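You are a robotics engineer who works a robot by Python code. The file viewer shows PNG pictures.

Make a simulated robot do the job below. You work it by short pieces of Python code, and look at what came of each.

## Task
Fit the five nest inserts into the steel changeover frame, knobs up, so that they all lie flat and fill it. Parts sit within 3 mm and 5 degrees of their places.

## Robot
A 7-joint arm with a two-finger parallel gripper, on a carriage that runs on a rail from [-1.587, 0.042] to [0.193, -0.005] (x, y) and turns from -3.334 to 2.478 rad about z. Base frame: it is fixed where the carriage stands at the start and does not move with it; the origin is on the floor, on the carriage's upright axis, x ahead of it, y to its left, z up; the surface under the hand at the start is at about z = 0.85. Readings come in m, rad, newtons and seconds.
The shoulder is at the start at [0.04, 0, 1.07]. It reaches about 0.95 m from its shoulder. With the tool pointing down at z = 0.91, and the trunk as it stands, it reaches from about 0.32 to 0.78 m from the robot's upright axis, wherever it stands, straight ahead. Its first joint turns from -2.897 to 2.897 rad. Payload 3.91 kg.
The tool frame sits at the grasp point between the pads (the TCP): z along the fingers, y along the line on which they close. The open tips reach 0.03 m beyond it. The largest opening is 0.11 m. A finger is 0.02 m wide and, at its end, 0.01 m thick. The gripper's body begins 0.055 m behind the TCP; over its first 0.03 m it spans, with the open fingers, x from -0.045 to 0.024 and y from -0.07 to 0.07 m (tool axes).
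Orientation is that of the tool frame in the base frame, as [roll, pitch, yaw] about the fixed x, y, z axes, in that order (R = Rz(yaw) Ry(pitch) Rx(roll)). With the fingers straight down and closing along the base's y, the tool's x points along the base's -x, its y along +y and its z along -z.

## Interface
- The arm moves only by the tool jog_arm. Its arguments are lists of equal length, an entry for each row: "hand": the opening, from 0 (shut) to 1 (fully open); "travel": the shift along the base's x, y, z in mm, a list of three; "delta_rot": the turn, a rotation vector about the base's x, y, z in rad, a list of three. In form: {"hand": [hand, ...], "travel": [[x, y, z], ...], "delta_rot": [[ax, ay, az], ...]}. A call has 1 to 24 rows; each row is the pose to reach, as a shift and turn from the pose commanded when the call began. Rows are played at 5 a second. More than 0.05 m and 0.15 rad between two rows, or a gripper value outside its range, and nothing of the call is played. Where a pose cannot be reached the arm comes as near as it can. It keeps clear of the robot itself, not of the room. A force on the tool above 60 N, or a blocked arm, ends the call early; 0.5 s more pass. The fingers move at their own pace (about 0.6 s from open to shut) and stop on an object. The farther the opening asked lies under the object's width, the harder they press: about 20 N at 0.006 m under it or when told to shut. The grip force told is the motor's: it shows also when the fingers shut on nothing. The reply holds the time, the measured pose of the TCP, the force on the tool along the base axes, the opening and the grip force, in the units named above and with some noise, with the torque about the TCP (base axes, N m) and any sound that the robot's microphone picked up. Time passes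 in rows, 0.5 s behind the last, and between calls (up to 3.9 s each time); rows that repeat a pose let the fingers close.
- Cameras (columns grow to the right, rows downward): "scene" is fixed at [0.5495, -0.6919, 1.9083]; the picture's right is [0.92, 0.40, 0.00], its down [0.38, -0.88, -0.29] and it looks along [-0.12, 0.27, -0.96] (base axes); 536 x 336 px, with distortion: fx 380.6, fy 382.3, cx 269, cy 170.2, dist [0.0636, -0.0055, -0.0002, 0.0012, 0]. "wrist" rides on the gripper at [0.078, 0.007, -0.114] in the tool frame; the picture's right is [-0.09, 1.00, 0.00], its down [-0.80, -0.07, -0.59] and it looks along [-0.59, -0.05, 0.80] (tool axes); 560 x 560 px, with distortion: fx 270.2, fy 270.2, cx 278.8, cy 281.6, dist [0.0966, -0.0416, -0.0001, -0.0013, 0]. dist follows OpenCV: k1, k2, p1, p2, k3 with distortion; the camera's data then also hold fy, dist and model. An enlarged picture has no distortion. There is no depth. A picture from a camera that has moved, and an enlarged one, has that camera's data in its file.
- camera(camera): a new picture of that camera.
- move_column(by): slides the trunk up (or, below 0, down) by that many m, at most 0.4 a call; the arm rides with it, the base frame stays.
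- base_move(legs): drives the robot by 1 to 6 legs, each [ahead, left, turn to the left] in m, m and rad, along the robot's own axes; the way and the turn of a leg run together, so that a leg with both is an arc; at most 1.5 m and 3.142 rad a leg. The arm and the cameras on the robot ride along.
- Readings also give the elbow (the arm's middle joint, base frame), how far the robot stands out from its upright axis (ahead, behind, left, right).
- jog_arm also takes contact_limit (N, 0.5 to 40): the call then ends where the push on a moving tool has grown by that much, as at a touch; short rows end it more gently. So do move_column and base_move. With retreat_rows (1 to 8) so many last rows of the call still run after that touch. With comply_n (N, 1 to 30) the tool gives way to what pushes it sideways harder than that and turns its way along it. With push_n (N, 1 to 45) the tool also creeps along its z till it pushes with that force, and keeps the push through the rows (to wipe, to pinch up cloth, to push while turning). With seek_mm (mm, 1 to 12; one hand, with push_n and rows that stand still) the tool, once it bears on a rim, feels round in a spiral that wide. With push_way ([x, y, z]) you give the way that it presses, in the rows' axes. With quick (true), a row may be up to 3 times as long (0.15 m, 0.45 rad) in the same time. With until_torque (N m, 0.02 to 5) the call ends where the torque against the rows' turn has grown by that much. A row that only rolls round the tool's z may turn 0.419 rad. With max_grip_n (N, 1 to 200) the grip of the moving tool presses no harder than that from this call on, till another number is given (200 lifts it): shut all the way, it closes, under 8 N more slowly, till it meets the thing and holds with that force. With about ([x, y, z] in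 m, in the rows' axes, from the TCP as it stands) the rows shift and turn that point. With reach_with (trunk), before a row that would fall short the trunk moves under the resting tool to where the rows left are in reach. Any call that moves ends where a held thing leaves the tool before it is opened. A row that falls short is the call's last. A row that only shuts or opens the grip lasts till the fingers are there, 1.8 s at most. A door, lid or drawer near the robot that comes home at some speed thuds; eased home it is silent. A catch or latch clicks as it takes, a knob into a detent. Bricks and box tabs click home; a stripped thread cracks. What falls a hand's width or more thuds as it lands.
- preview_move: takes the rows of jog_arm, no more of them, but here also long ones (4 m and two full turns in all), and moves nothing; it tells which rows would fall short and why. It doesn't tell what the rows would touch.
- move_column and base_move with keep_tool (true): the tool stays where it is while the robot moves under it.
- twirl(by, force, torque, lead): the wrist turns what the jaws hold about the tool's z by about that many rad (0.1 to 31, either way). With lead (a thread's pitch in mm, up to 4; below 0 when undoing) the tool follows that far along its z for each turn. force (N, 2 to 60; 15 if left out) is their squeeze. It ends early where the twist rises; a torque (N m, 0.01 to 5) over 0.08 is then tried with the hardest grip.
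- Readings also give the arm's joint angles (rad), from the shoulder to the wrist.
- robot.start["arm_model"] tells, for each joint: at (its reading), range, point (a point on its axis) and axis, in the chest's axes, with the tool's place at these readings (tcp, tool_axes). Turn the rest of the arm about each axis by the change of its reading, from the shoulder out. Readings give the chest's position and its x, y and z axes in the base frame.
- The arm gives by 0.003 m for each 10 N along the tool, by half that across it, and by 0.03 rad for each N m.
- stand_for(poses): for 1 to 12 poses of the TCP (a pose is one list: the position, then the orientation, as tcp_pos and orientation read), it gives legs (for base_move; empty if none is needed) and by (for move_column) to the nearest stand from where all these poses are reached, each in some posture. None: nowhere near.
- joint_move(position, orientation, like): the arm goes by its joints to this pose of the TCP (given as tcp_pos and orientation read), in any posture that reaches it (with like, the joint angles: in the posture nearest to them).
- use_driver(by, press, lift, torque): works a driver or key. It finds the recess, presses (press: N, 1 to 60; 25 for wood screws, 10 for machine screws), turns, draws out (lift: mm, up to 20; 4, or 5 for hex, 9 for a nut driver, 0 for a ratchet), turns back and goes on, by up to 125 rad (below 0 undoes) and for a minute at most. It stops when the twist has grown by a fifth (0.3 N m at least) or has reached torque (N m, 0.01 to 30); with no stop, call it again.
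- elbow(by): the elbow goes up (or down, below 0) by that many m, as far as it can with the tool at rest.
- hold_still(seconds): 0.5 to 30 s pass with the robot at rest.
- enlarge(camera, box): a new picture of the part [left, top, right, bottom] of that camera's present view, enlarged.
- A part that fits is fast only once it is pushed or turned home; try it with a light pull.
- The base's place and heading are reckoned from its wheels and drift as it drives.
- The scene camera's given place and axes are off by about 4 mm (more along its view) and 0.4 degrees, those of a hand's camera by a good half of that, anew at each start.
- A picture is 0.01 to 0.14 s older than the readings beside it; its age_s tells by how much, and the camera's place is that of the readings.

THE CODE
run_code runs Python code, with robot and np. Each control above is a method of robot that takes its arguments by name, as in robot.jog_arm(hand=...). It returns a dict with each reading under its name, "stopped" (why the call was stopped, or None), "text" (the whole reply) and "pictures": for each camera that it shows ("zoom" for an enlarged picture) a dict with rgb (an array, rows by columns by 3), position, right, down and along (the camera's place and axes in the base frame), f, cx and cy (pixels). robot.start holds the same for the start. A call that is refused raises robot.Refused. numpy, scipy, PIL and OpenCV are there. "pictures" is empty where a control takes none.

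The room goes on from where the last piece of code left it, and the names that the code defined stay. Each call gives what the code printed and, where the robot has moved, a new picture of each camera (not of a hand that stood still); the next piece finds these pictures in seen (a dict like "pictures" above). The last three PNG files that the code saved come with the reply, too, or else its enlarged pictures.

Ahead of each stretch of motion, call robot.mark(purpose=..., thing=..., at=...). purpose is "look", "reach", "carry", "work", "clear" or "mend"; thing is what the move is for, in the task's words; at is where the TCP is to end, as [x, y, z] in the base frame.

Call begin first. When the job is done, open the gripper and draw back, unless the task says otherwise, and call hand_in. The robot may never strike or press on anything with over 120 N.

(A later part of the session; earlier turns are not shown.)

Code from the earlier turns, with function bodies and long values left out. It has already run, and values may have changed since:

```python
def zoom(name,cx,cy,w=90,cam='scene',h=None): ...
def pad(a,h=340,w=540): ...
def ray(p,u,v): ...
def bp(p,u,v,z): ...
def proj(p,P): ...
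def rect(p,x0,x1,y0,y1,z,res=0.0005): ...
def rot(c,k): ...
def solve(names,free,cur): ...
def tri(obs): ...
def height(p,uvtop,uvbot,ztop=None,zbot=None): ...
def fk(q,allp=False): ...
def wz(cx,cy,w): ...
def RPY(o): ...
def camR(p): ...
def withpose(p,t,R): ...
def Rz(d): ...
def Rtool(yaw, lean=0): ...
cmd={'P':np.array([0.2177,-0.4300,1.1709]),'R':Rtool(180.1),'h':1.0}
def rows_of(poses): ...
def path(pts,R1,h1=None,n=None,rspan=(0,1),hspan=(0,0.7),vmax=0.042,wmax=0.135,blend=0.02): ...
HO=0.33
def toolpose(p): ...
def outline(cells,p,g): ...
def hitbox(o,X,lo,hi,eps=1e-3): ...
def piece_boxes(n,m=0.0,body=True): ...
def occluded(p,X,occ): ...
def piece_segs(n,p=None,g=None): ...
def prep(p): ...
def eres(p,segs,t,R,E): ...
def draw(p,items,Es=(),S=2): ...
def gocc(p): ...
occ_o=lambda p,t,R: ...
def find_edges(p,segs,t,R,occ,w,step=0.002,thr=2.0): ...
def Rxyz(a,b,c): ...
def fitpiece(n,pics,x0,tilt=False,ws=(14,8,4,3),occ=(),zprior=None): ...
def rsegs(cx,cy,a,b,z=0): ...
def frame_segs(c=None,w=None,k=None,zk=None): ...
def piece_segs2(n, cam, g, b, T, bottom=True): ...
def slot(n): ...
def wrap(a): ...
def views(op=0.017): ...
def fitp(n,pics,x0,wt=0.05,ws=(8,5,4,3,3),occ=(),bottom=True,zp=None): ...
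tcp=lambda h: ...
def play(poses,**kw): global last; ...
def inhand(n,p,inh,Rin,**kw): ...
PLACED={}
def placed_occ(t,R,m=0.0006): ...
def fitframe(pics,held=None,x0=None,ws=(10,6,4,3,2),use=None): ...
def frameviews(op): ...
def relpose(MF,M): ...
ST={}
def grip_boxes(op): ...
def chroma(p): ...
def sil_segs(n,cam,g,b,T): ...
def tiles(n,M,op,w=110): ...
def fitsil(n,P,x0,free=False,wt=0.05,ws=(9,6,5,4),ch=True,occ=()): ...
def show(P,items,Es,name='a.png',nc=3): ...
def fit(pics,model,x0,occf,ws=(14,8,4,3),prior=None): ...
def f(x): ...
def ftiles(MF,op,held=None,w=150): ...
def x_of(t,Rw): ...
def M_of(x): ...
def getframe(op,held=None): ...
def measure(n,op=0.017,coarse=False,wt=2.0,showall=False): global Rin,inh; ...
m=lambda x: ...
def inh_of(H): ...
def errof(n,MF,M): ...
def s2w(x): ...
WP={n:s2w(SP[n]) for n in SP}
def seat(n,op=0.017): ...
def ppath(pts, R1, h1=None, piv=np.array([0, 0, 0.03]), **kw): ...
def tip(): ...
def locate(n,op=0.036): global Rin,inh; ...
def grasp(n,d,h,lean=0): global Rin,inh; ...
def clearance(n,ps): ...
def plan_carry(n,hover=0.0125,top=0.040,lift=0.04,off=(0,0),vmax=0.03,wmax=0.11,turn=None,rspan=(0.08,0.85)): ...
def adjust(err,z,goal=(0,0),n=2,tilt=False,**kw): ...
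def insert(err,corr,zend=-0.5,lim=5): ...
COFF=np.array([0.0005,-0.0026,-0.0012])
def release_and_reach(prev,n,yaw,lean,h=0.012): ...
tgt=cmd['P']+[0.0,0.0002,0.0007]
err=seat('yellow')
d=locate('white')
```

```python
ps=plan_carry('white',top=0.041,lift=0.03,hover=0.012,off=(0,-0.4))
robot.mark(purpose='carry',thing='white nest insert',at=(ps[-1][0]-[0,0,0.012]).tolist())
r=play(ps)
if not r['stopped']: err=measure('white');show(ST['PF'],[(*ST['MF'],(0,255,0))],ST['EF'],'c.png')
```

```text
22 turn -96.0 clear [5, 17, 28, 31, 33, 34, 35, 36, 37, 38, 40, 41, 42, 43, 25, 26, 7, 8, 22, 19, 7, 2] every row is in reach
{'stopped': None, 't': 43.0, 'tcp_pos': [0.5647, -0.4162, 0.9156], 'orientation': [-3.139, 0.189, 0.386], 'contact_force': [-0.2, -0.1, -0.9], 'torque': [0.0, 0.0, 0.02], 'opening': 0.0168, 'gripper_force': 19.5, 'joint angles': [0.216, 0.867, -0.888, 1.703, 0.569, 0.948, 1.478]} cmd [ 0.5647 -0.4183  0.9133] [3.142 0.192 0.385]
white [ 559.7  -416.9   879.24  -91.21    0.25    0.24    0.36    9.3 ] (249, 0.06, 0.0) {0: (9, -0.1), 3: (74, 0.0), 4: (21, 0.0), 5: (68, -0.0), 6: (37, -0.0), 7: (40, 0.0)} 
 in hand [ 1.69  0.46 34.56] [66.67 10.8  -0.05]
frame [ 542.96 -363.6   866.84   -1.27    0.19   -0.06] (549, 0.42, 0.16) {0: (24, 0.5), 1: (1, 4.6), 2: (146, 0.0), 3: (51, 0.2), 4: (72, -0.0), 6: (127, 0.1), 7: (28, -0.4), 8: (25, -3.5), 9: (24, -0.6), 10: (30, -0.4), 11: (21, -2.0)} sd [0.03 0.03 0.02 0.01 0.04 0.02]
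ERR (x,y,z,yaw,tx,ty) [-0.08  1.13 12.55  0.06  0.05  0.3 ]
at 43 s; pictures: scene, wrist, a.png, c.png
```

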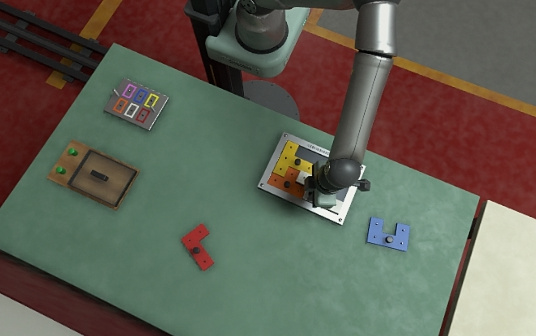

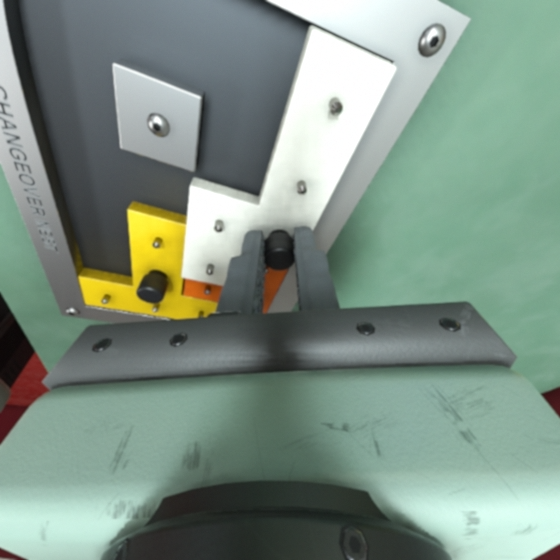

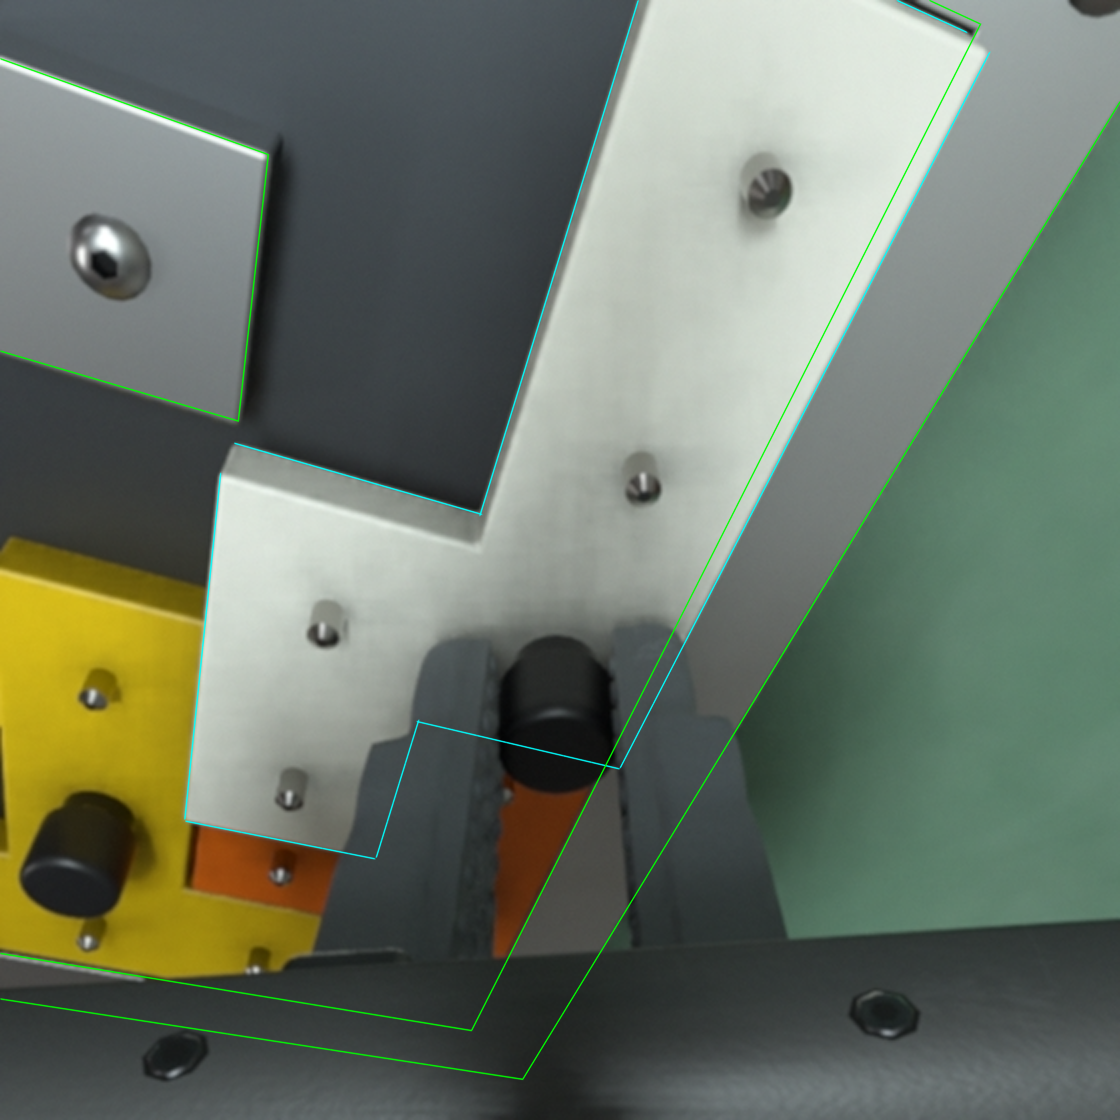

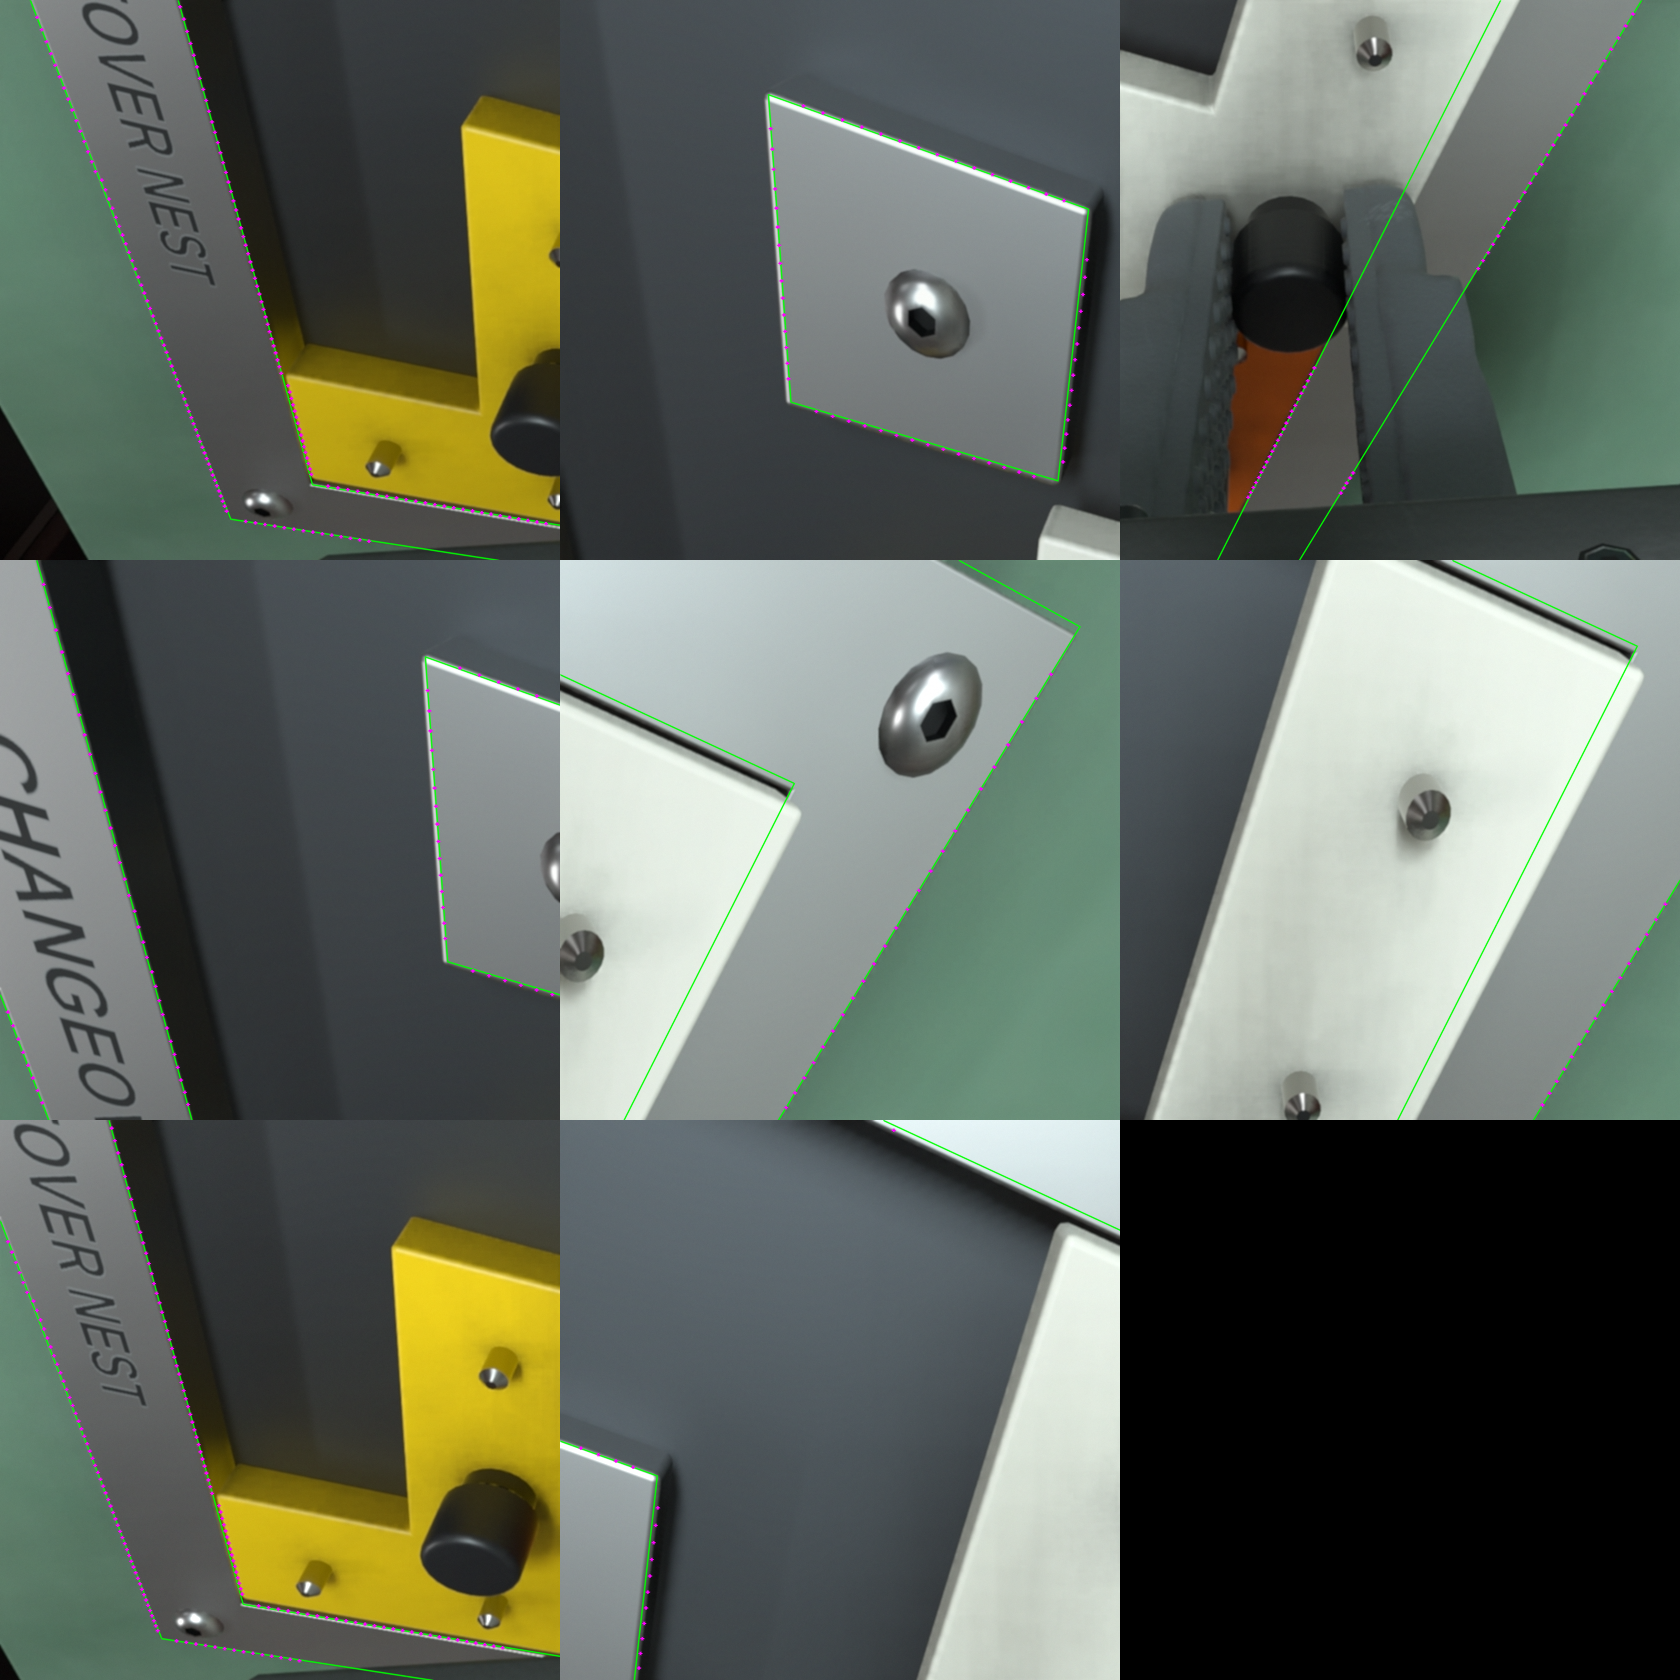

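```python
M=ST['M'];held=(M[1],M[2],piece_boxes('white',0.001))
PF=ST['PF']+[wz(440,50,100),wz(310,47,94)]
for p in PF:p['op']=0.017
for use in (list(range(8)),None):
    xf,EF,q,MF=fitframe(PF,held,x0=ST['xf'],ws=(14,12,10,8,6,5,4),use=use);print(xf.round(2),q,fit.by,fit.sd.round(2),errof('white',MF,M)[1].round(2))
    if use: show(PF[:1]+PF[4:5]+PF[-2:],[(*MF,(0,255,0))],EF[:1]+EF[4:5]+EF[-2:],'c.png')
```

```text
[ 542.63 -363.54  866.77   -1.3     0.17   -0.09] (483, 0.33, 0.09) {0: (24, 0.0), 1: (18, 0.0), 2: (147, -0.0), 3: (51, 0.3), 4: (83, 0.0), 5: (6, 4.7), 6: (126, -0.1), 7: (28, -0.4)} [0.01 0.04 0.03 0.01 0.06 0.02] [ 0.3   1.08 12.59  0.09  0.07  0.34]
[ 542.64 -363.68  866.69   -1.32    0.36   -0.14] (534, 0.43, 0.15) {0: (24, 0.0), 1: (18, 0.2), 2: (147, -0.2), 3: (51, 0.3), 4: (83, 0.0), 5: (2, 1.9), 6: (126, 0.0), 7: (28, -0.1), 8: (16, -2.2), 9: (16, -3.2), 10: (2, -4.9), 11: (21, -0.0)} [0.01 0.03 0.02 0.01 0.05 0.02] [ 0.31  1.27 12.84  0.11 -0.12  0.37]
at 43 s; pictures: c.png
```

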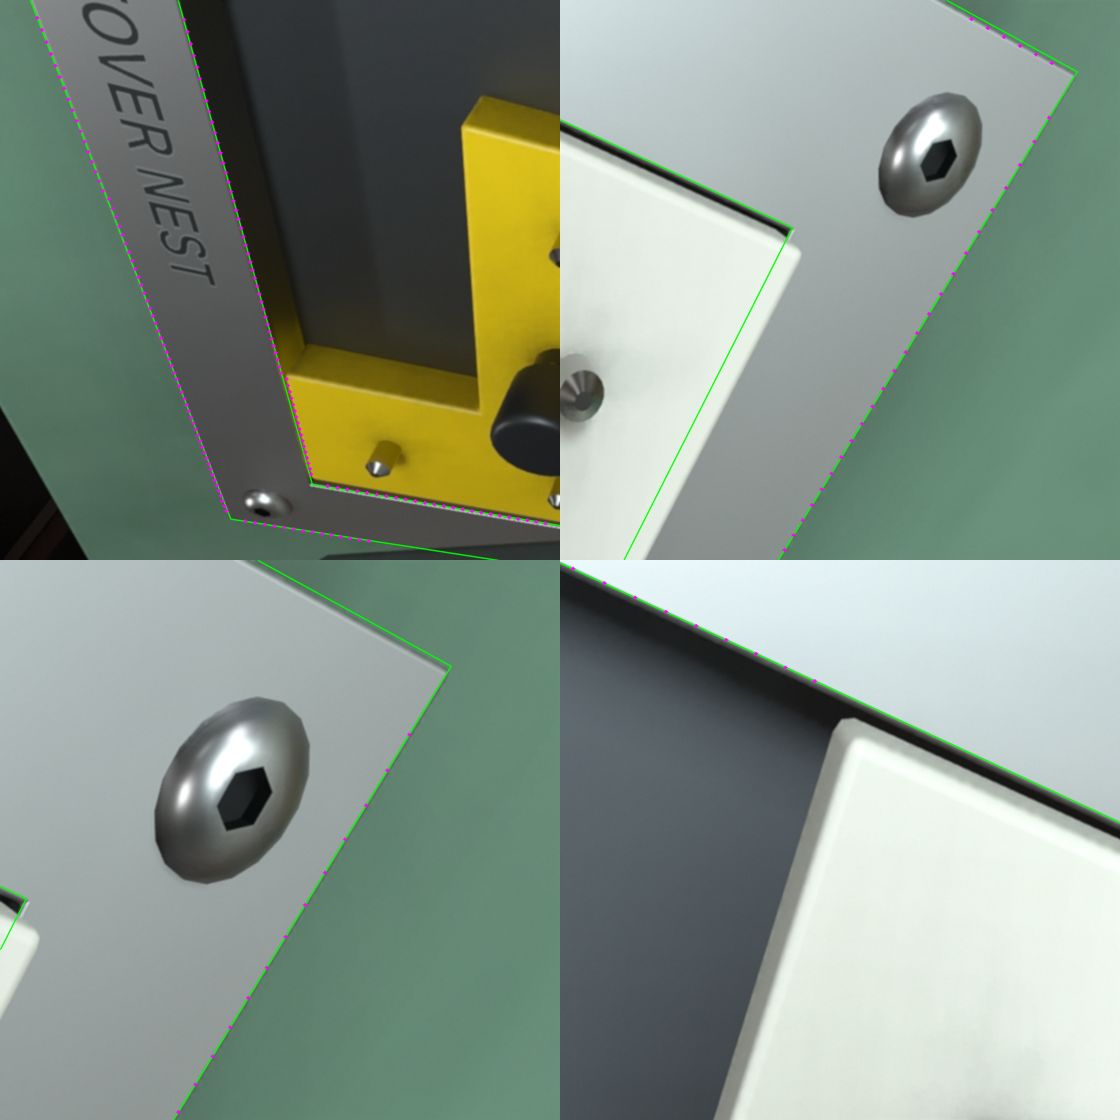

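```python
def getframe(op,held=None,use=list(range(8))):
    raw=robot.camera(camera='wrist')['pictures']['wrist'];raw['op']=op
    xf,EF,q,MF=fitframe([raw],held,ws=(5,4,3,2))
    PF=ftiles(MF,op,held)
    xf,EF,q,MF=fitframe(PF,held,x0=xf,ws=(10,8,8,6,5,4),use=use)
    print('frame',xf.round(2),q,fit.by,'sd',fit.sd.round(2))
    return xf,EF,(frame_segs(),MF[1],MF[2]),PF
err=np.array([0.45,1.1,12.6,0.08,0,0.3])
r=adjust(err,10.9,(0.1,0.3),contact_limit=5); err=seat('white')
```

```text
{'stopped': None, 't': 43.7, 'tcp_pos': [0.5645, -0.417, 0.9122], 'orientation': [-3.139, 0.189, 0.386], 'contact_force': [0.0, -0.3, -1.3], 'torque': [0.01, 0.02, 0.01], 'opening': 0.0168, 'gripper_force': 20.4, 'joint angles': [0.222, 0.873, -0.887, 1.7, 0.571, 0.946, 1.475]} cmd [ 0.5643 -0.4191  0.9116] [3.142 0.192 0.383]
frame [ 541.26 -363.44  868.35   -1.32    0.14   -0.08] (436, 0.36, 0.08) {0: (24, -0.2), 2: (142, -0.0), 3: (50, 0.5), 4: (71, 0.0), 5: (6, 0.3), 6: (119, -0.2), 7: (24, -0.3)} sd [0.03 0.04 0.03 0.01 0.06 0.02]
ERR [ 0.42 -0.4  10.77  0.09  0.09  0.36]
at 44 s; pictures: scene, wrist, a.png
```

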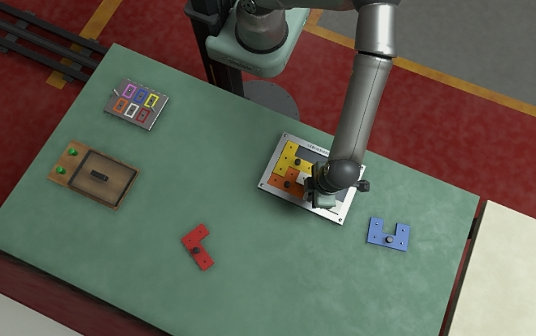

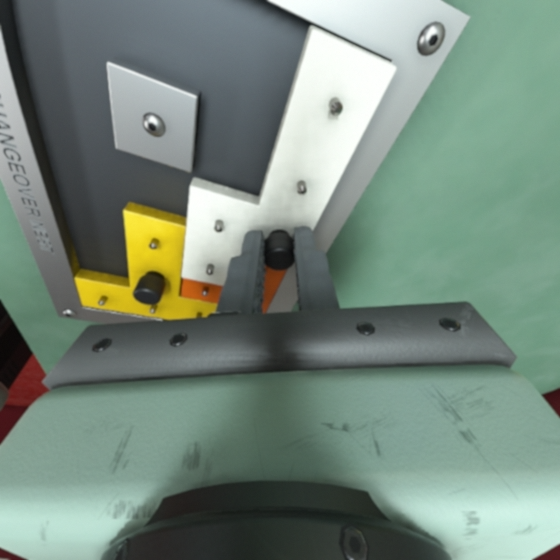

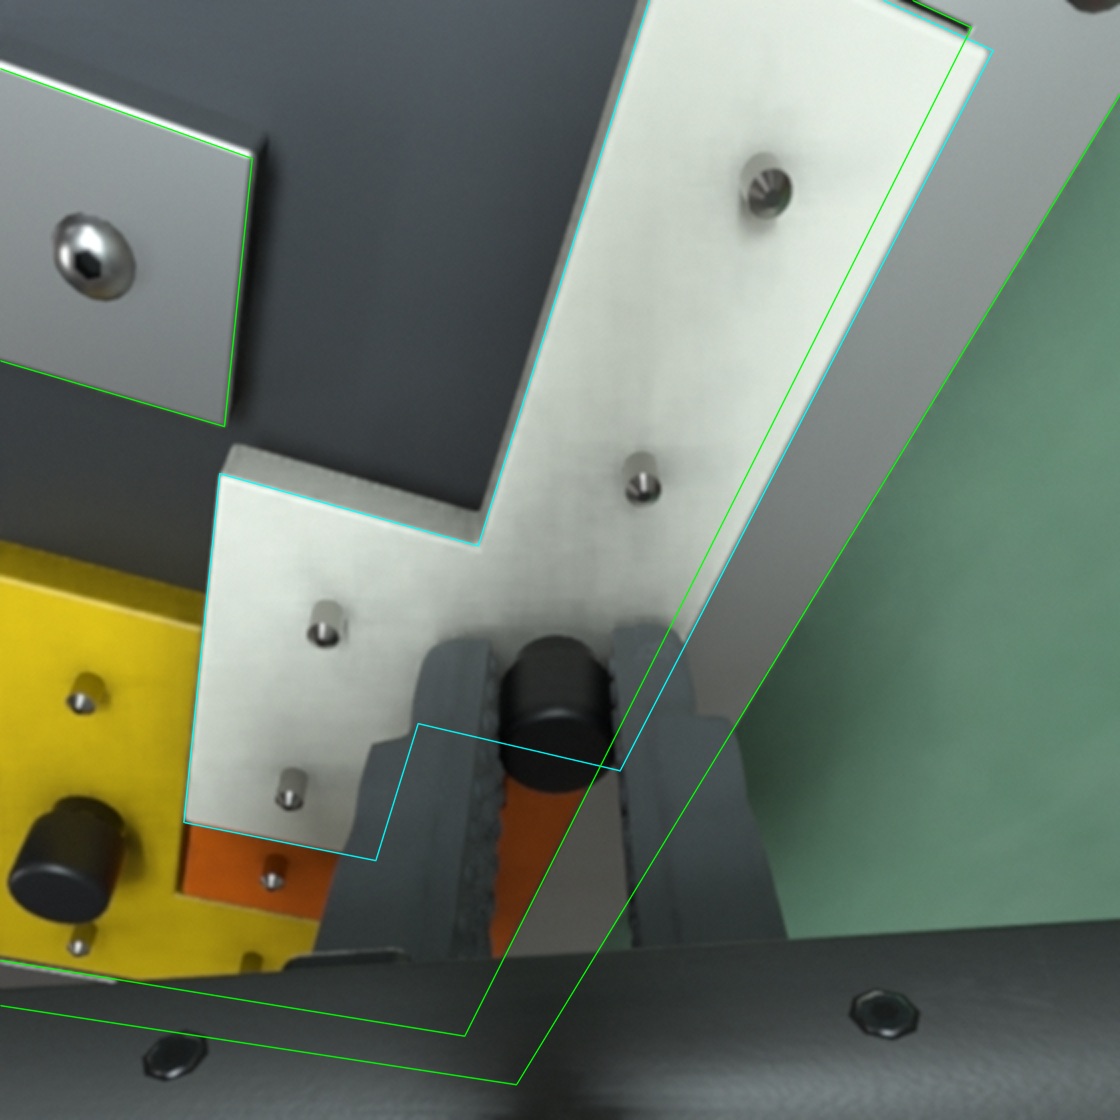

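```python
r=insert(err,[-0.3,0.6],zend=-0.3); err=seat('white')
```

```text
{'stopped': None, 't': 45.3, 'tcp_pos': [0.5636, -0.4175, 0.9033], 'orientation': [-3.139, 0.189, 0.386], 'contact_force': [0.3, 0.0, 0.8], 'torque': [-0.04, -0.01, 0.0], 'opening': 0.0168, 'gripper_force': 20.5, 'joint angles': [0.229, 0.887, -0.874, 1.705, 0.583, 0.927, 1.471]} cmd [ 0.564  -0.4185  0.9005] [3.142 0.192 0.383]
frame [ 541.36 -363.99  867.78   -1.32    0.21   -0.08] (233, 0.4, 0.15) {0: (21, -0.0), 1: (9, -0.4), 2: (81, 0.0), 3: (5, 1.0), 4: (55, 0.0), 5: (6, 4.1), 6: (56, -0.2)} sd [0.03 0.07 0.04 0.02 0.09 0.04]
ERR [-0.1  -0.06  0.66  0.11  0.01  0.27]
at 45 s; pictures: scene, wrist, a.png
```

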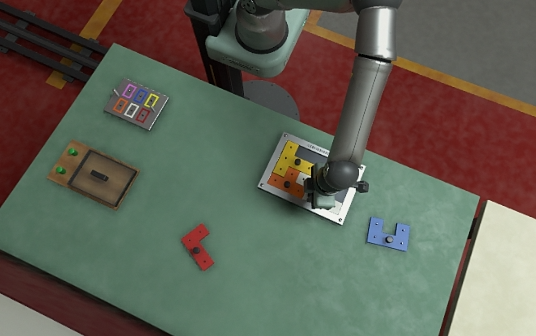

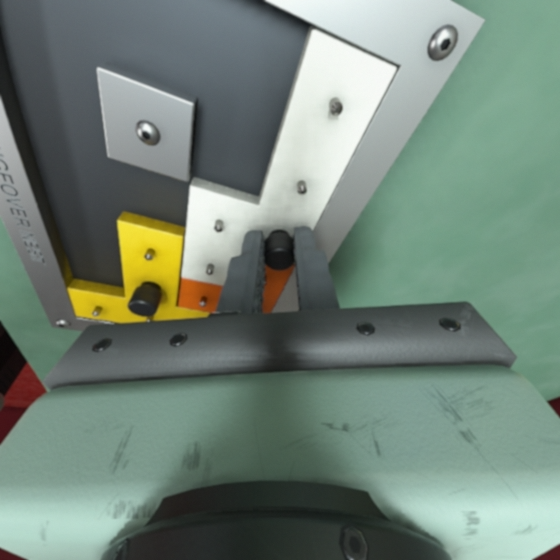

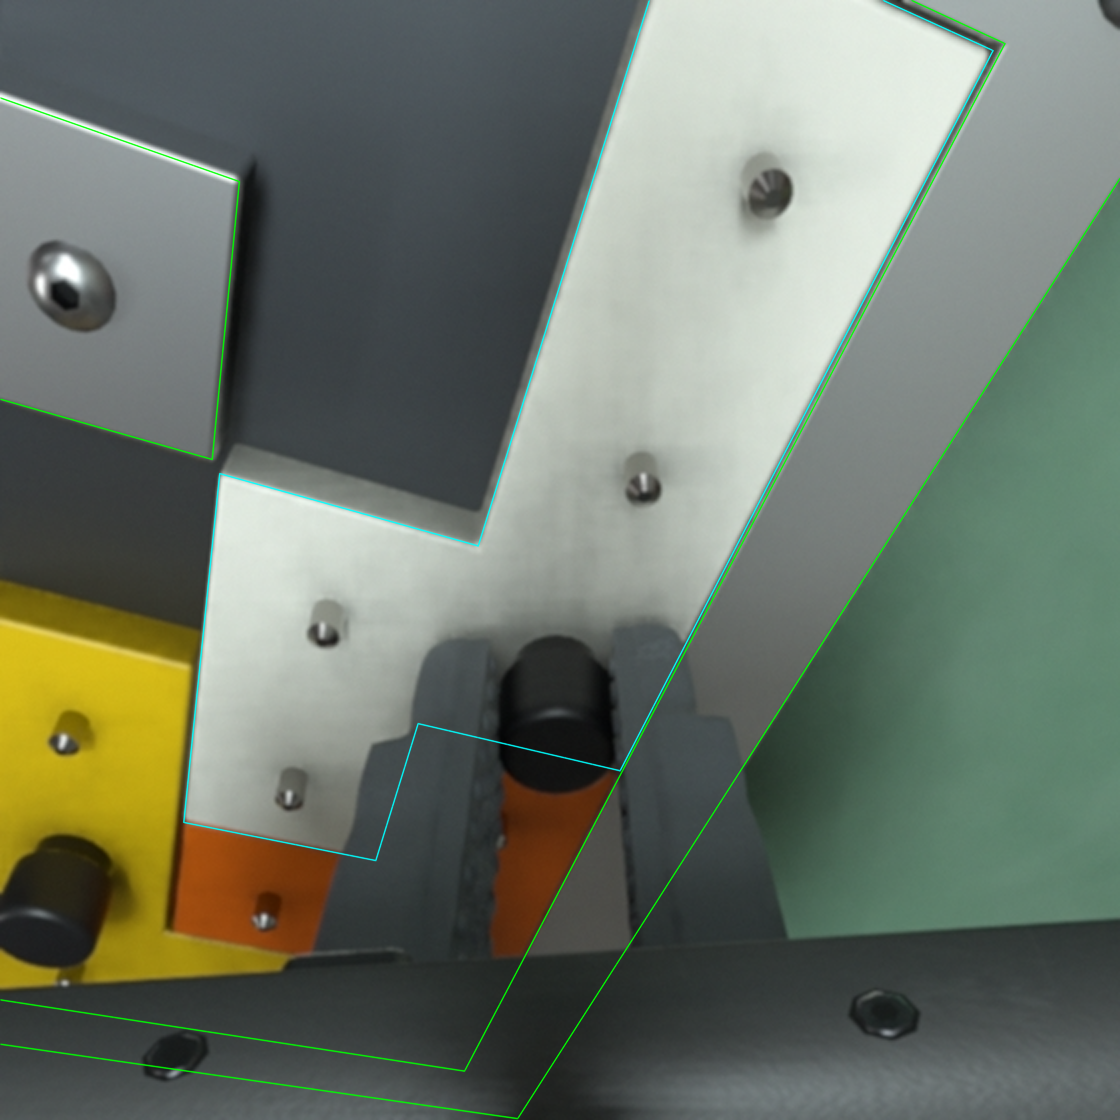

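```python
r=release_and_reach('white','blue',72,0)
d=locate('blue')
```

```text
{'stopped': None, 't': 45.8, 'tcp_pos': [0.5646, -0.4181, 0.9016], 'orientation': [-3.139, 0.189, 0.386], 'contact_force': [0.2, 0.4, 0.6], 'torque': [-0.01, 0.01, -0.04], 'opening': 0.0356, 'gripper_force': 0.1, 'joint angles': [0.229, 0.887, -0.873, 1.707, 0.583, 0.923, 1.471]} cmd [ 0.564  -0.4185  0.9005] [3.142 0.192 0.383]
['mean force: [-0.03, 0.58, 0.7]']
11
{'stopped': None, 't': 48.5, 'tcp_pos': [0.7964, -0.4474, 0.901], 'orientation': [-3.139, -0.003, 1.251], 'contact_force': [-0.6, 0.7, -0.2], 'torque': [0.01, 0.0, 0.01], 'opening': 0.0356, 'gripper_force': 0.1, 'joint angles': [0.482, 1.222, -0.567, 0.717, 0.552, 1.306, 1.037]} cmd [ 0.7973 -0.4484  0.8988] [3.142 0.    1.257]
blue [ 796.08 -445.75  857.58    9.52   -0.03   -0.  ] (187, 0.63, 0.08) knob base - tips [ -0.01  -0.27 -12.9 ]
at 48 s; pictures: scene, wrist, a.png
```

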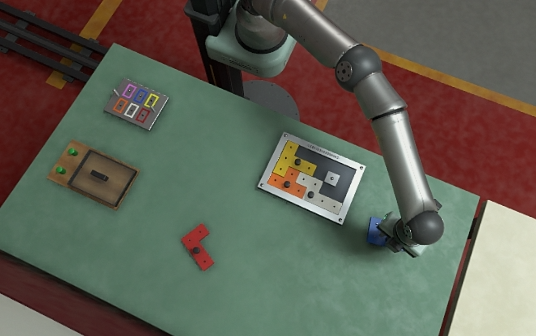

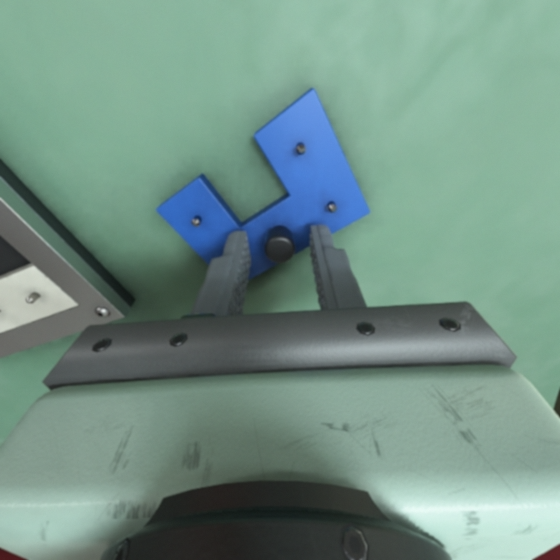

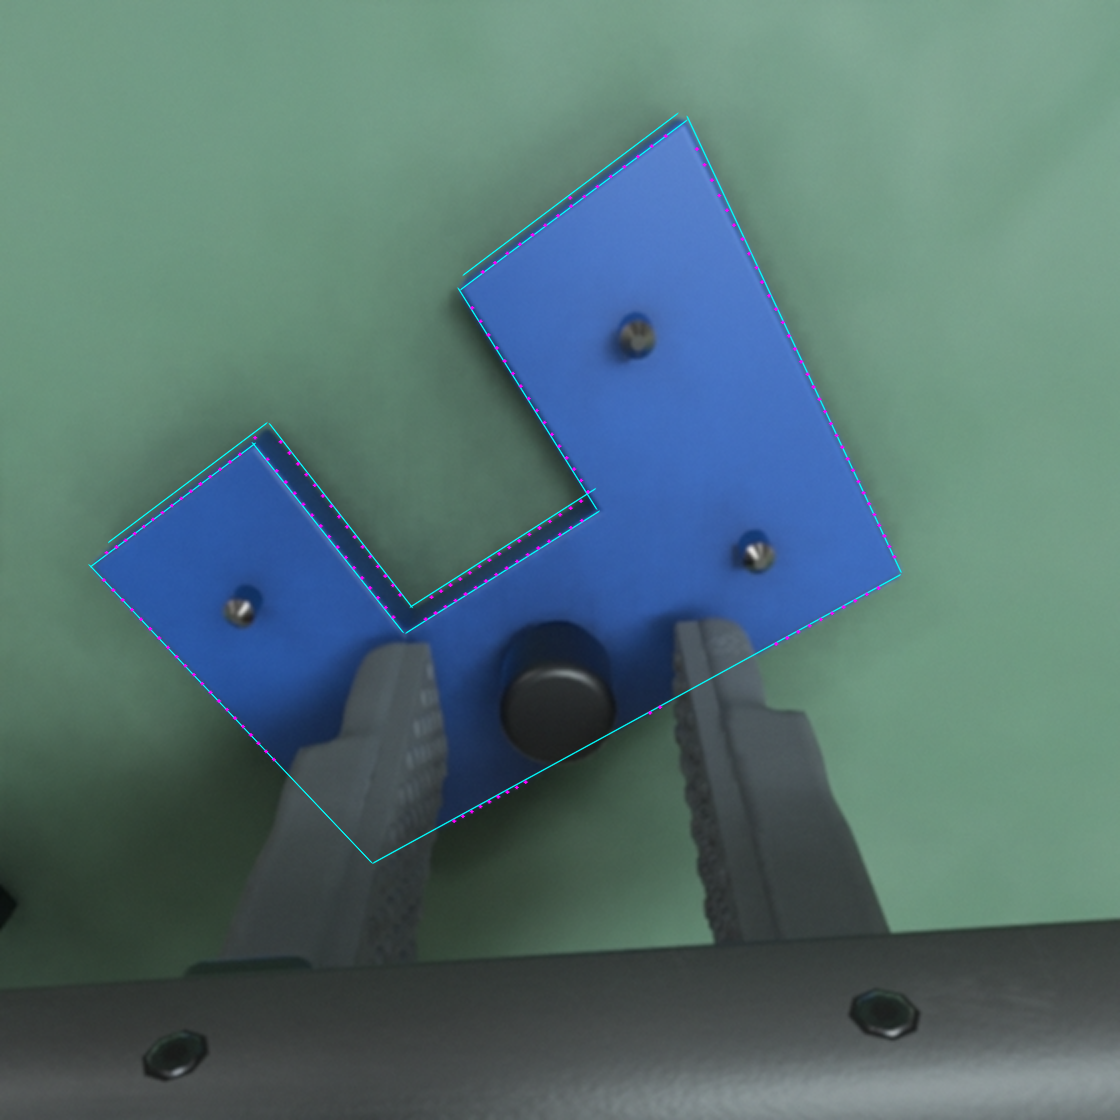

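```python
r=grasp('blue',d,0.003,0)
ps=plan_carry('blue',top=0.030,lift=0.04,hover=0.012,off=(0,-1.0))
```

```text
{'stopped': None, 't': 49.5, 'tcp_pos': [0.7974, -0.4481, 0.8906], 'orientation': [-3.14, -0.004, 1.259], 'contact_force': [0.5, 1.0, -0.4], 'torque': [0.02, 0.02, -0.01], 'opening': 0.0356, 'gripper_force': 0.0, 'joint angles': [0.483, 1.234, -0.562, 0.723, 0.552, 1.29, 1.026]} cmd [ 0.7973 -0.4486  0.8889] [3.142 0.    1.257]
{'stopped': None, 't': 50.3, 'tcp_pos': [0.7974, -0.4481, 0.8906], 'orientation': [-3.14, -0.004, 1.259], 'contact_force': [0.0, -0.3, -0.3], 'torque': [0.0, -0.01, -0.02], 'opening': 0.0167, 'gripper_force': 20.0, 'joint angles': [0.483, 1.234, -0.562, 0.723, 0.552, 1.29, 1.026]} cmd [ 0.7973 -0.4486  0.8889] [3.142 0.    1.257]
['mean force: [0.07, 0.31, -0.25]']
blue [ 795.3  -445.81  857.83    9.62   -0.2    -0.1     0.38    9.3 ] (313, 0.17, 0.04) {0: (27, -0.6), 1: (55, 0.1), 2: (25, -0.1), 3: (42, 0.7), 4: (45, -0.9), 5: (56, 0.0), 6: (26, 0.2), 7: (37, -0.0)} 
 in hand [-0.38  0.43 32.27] tips above plate [0.09 0.37 2.27]
19 turn 79.0 clear [2, 12, 25, 34, 37, 38, 19, 19, 19, 19, 11, 12, 12, 12, 12, 11, 15, 6, 2] every row is in reach
at 50 s; pictures: scene, wrist, a.png
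```

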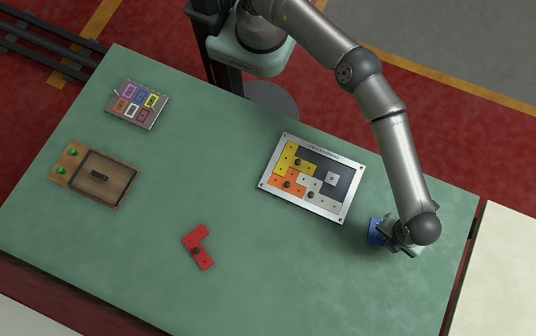

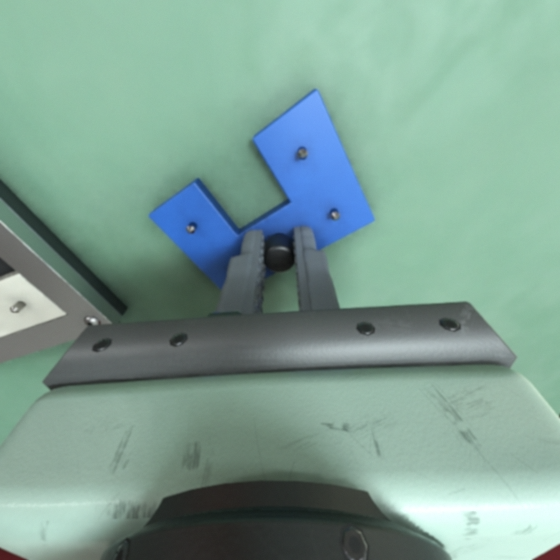

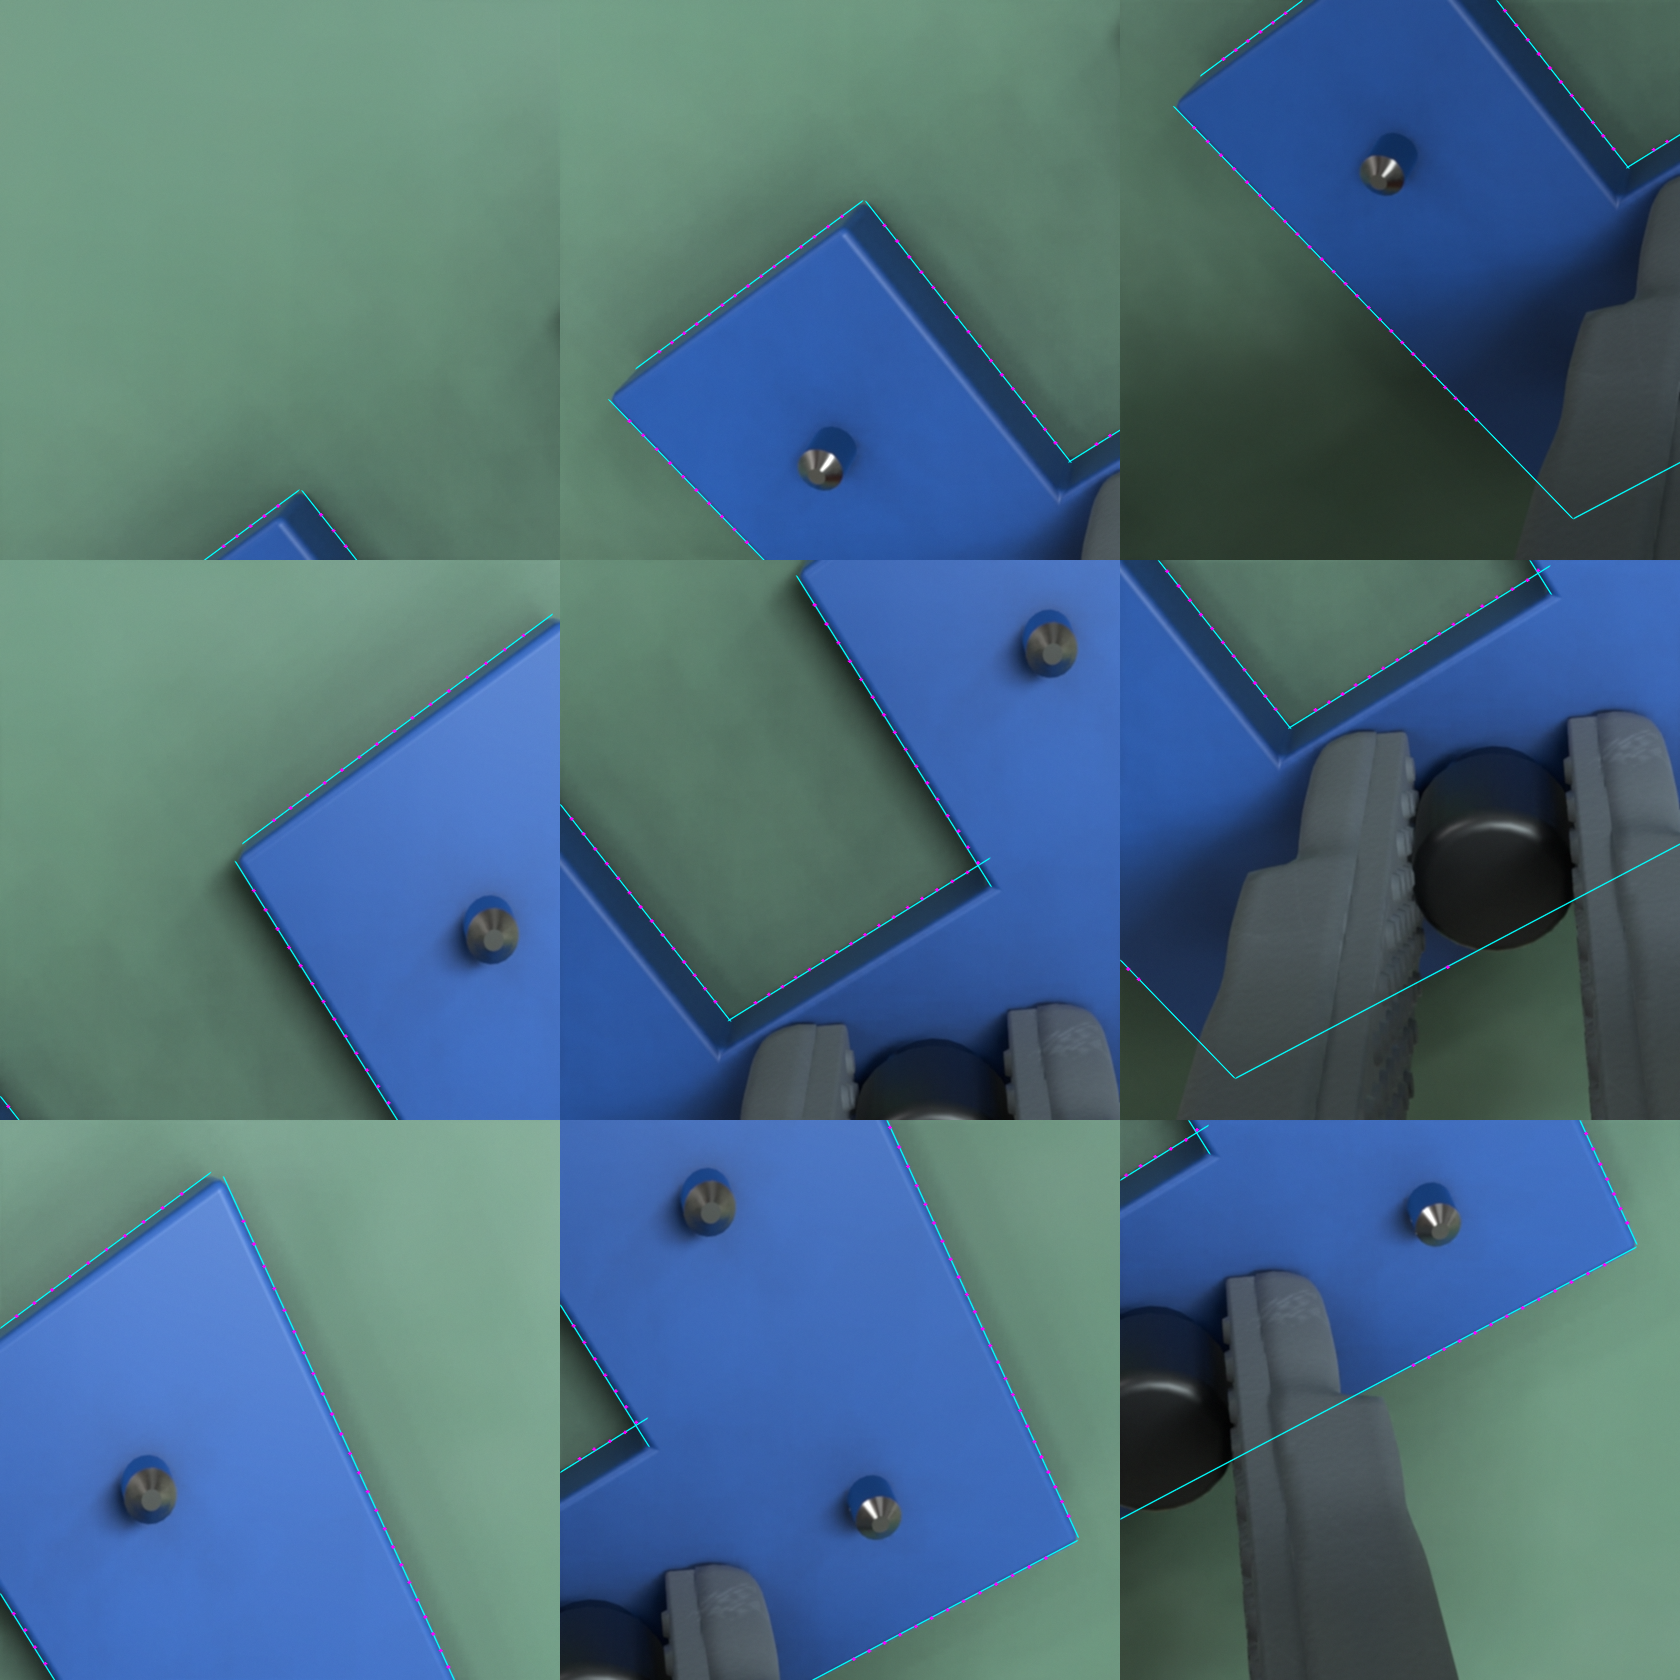

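```python
ps=plan_carry('blue',top=0.030,lift=0.038,hover=0.0115,off=(0.1,-0.8))
robot.mark(purpose='carry',thing='blue nest insert',at=(ps[-1][0]-[0,0,0.0115]).tolist())
r=play(ps)
if not r['stopped']: err=measure('blue');show(ST['PF'],[(*ST['MF'],(0,255,0))],ST['EF'],'c.png')
```

```text
19 turn 79.0 clear [2, 11, 25, 33, 36, 37, 18, 18, 18, 18, 11, 11, 11, 11, 11, 11, 14, 5, 1] every row is in reach
{'stopped': None, 't': 54.4, 'tcp_pos': [0.6346, -0.3502, 0.9126], 'orientation': [-3.135, -0.002, 2.632], 'contact_force': [-0.4, 0.3, -1.5], 'torque': [-0.02, 0.02, -0.03], 'opening': 0.0167, 'gripper_force': 20.4, 'joint angles': [0.459, 0.658, -0.335, 1.756, 0.284, 0.777, -0.422]} cmd [ 0.6335 -0.351   0.9108] [3.142 0.    2.635]
blue [ 631.96 -348.38  879.15   88.28   -0.08   -0.19    0.39    9.3 ] (312, 0.11, 0.0) {0: (28, -0.2), 1: (54, 0.1), 2: (25, -0.0), 3: (42, 0.5), 4: (44, -0.2), 5: (55, -0.0), 6: (27, 0.0), 7: (37, -0.1)} 
 in hand [-0.32  0.47 32.13] [117.52  -0.23   0.28]
frame [ 543.54 -363.2   866.35   -1.42   -0.66    0.1 ] (271, 0.55, 0.24) {0: (85, 0.7), 2: (16, 0.2), 4: (73, -0.8), 5: (40, 0.2), 6: (57, -0.0)} sd [0.11 0.03 0.09 0.02 0.08 0.04]
ERR (x,y,z,yaw,tx,ty) [-1.99 -1.14 13.13 -0.3   0.59 -0.27]
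at 54 s; pictures: scene, wrist, a.png, c.png
```

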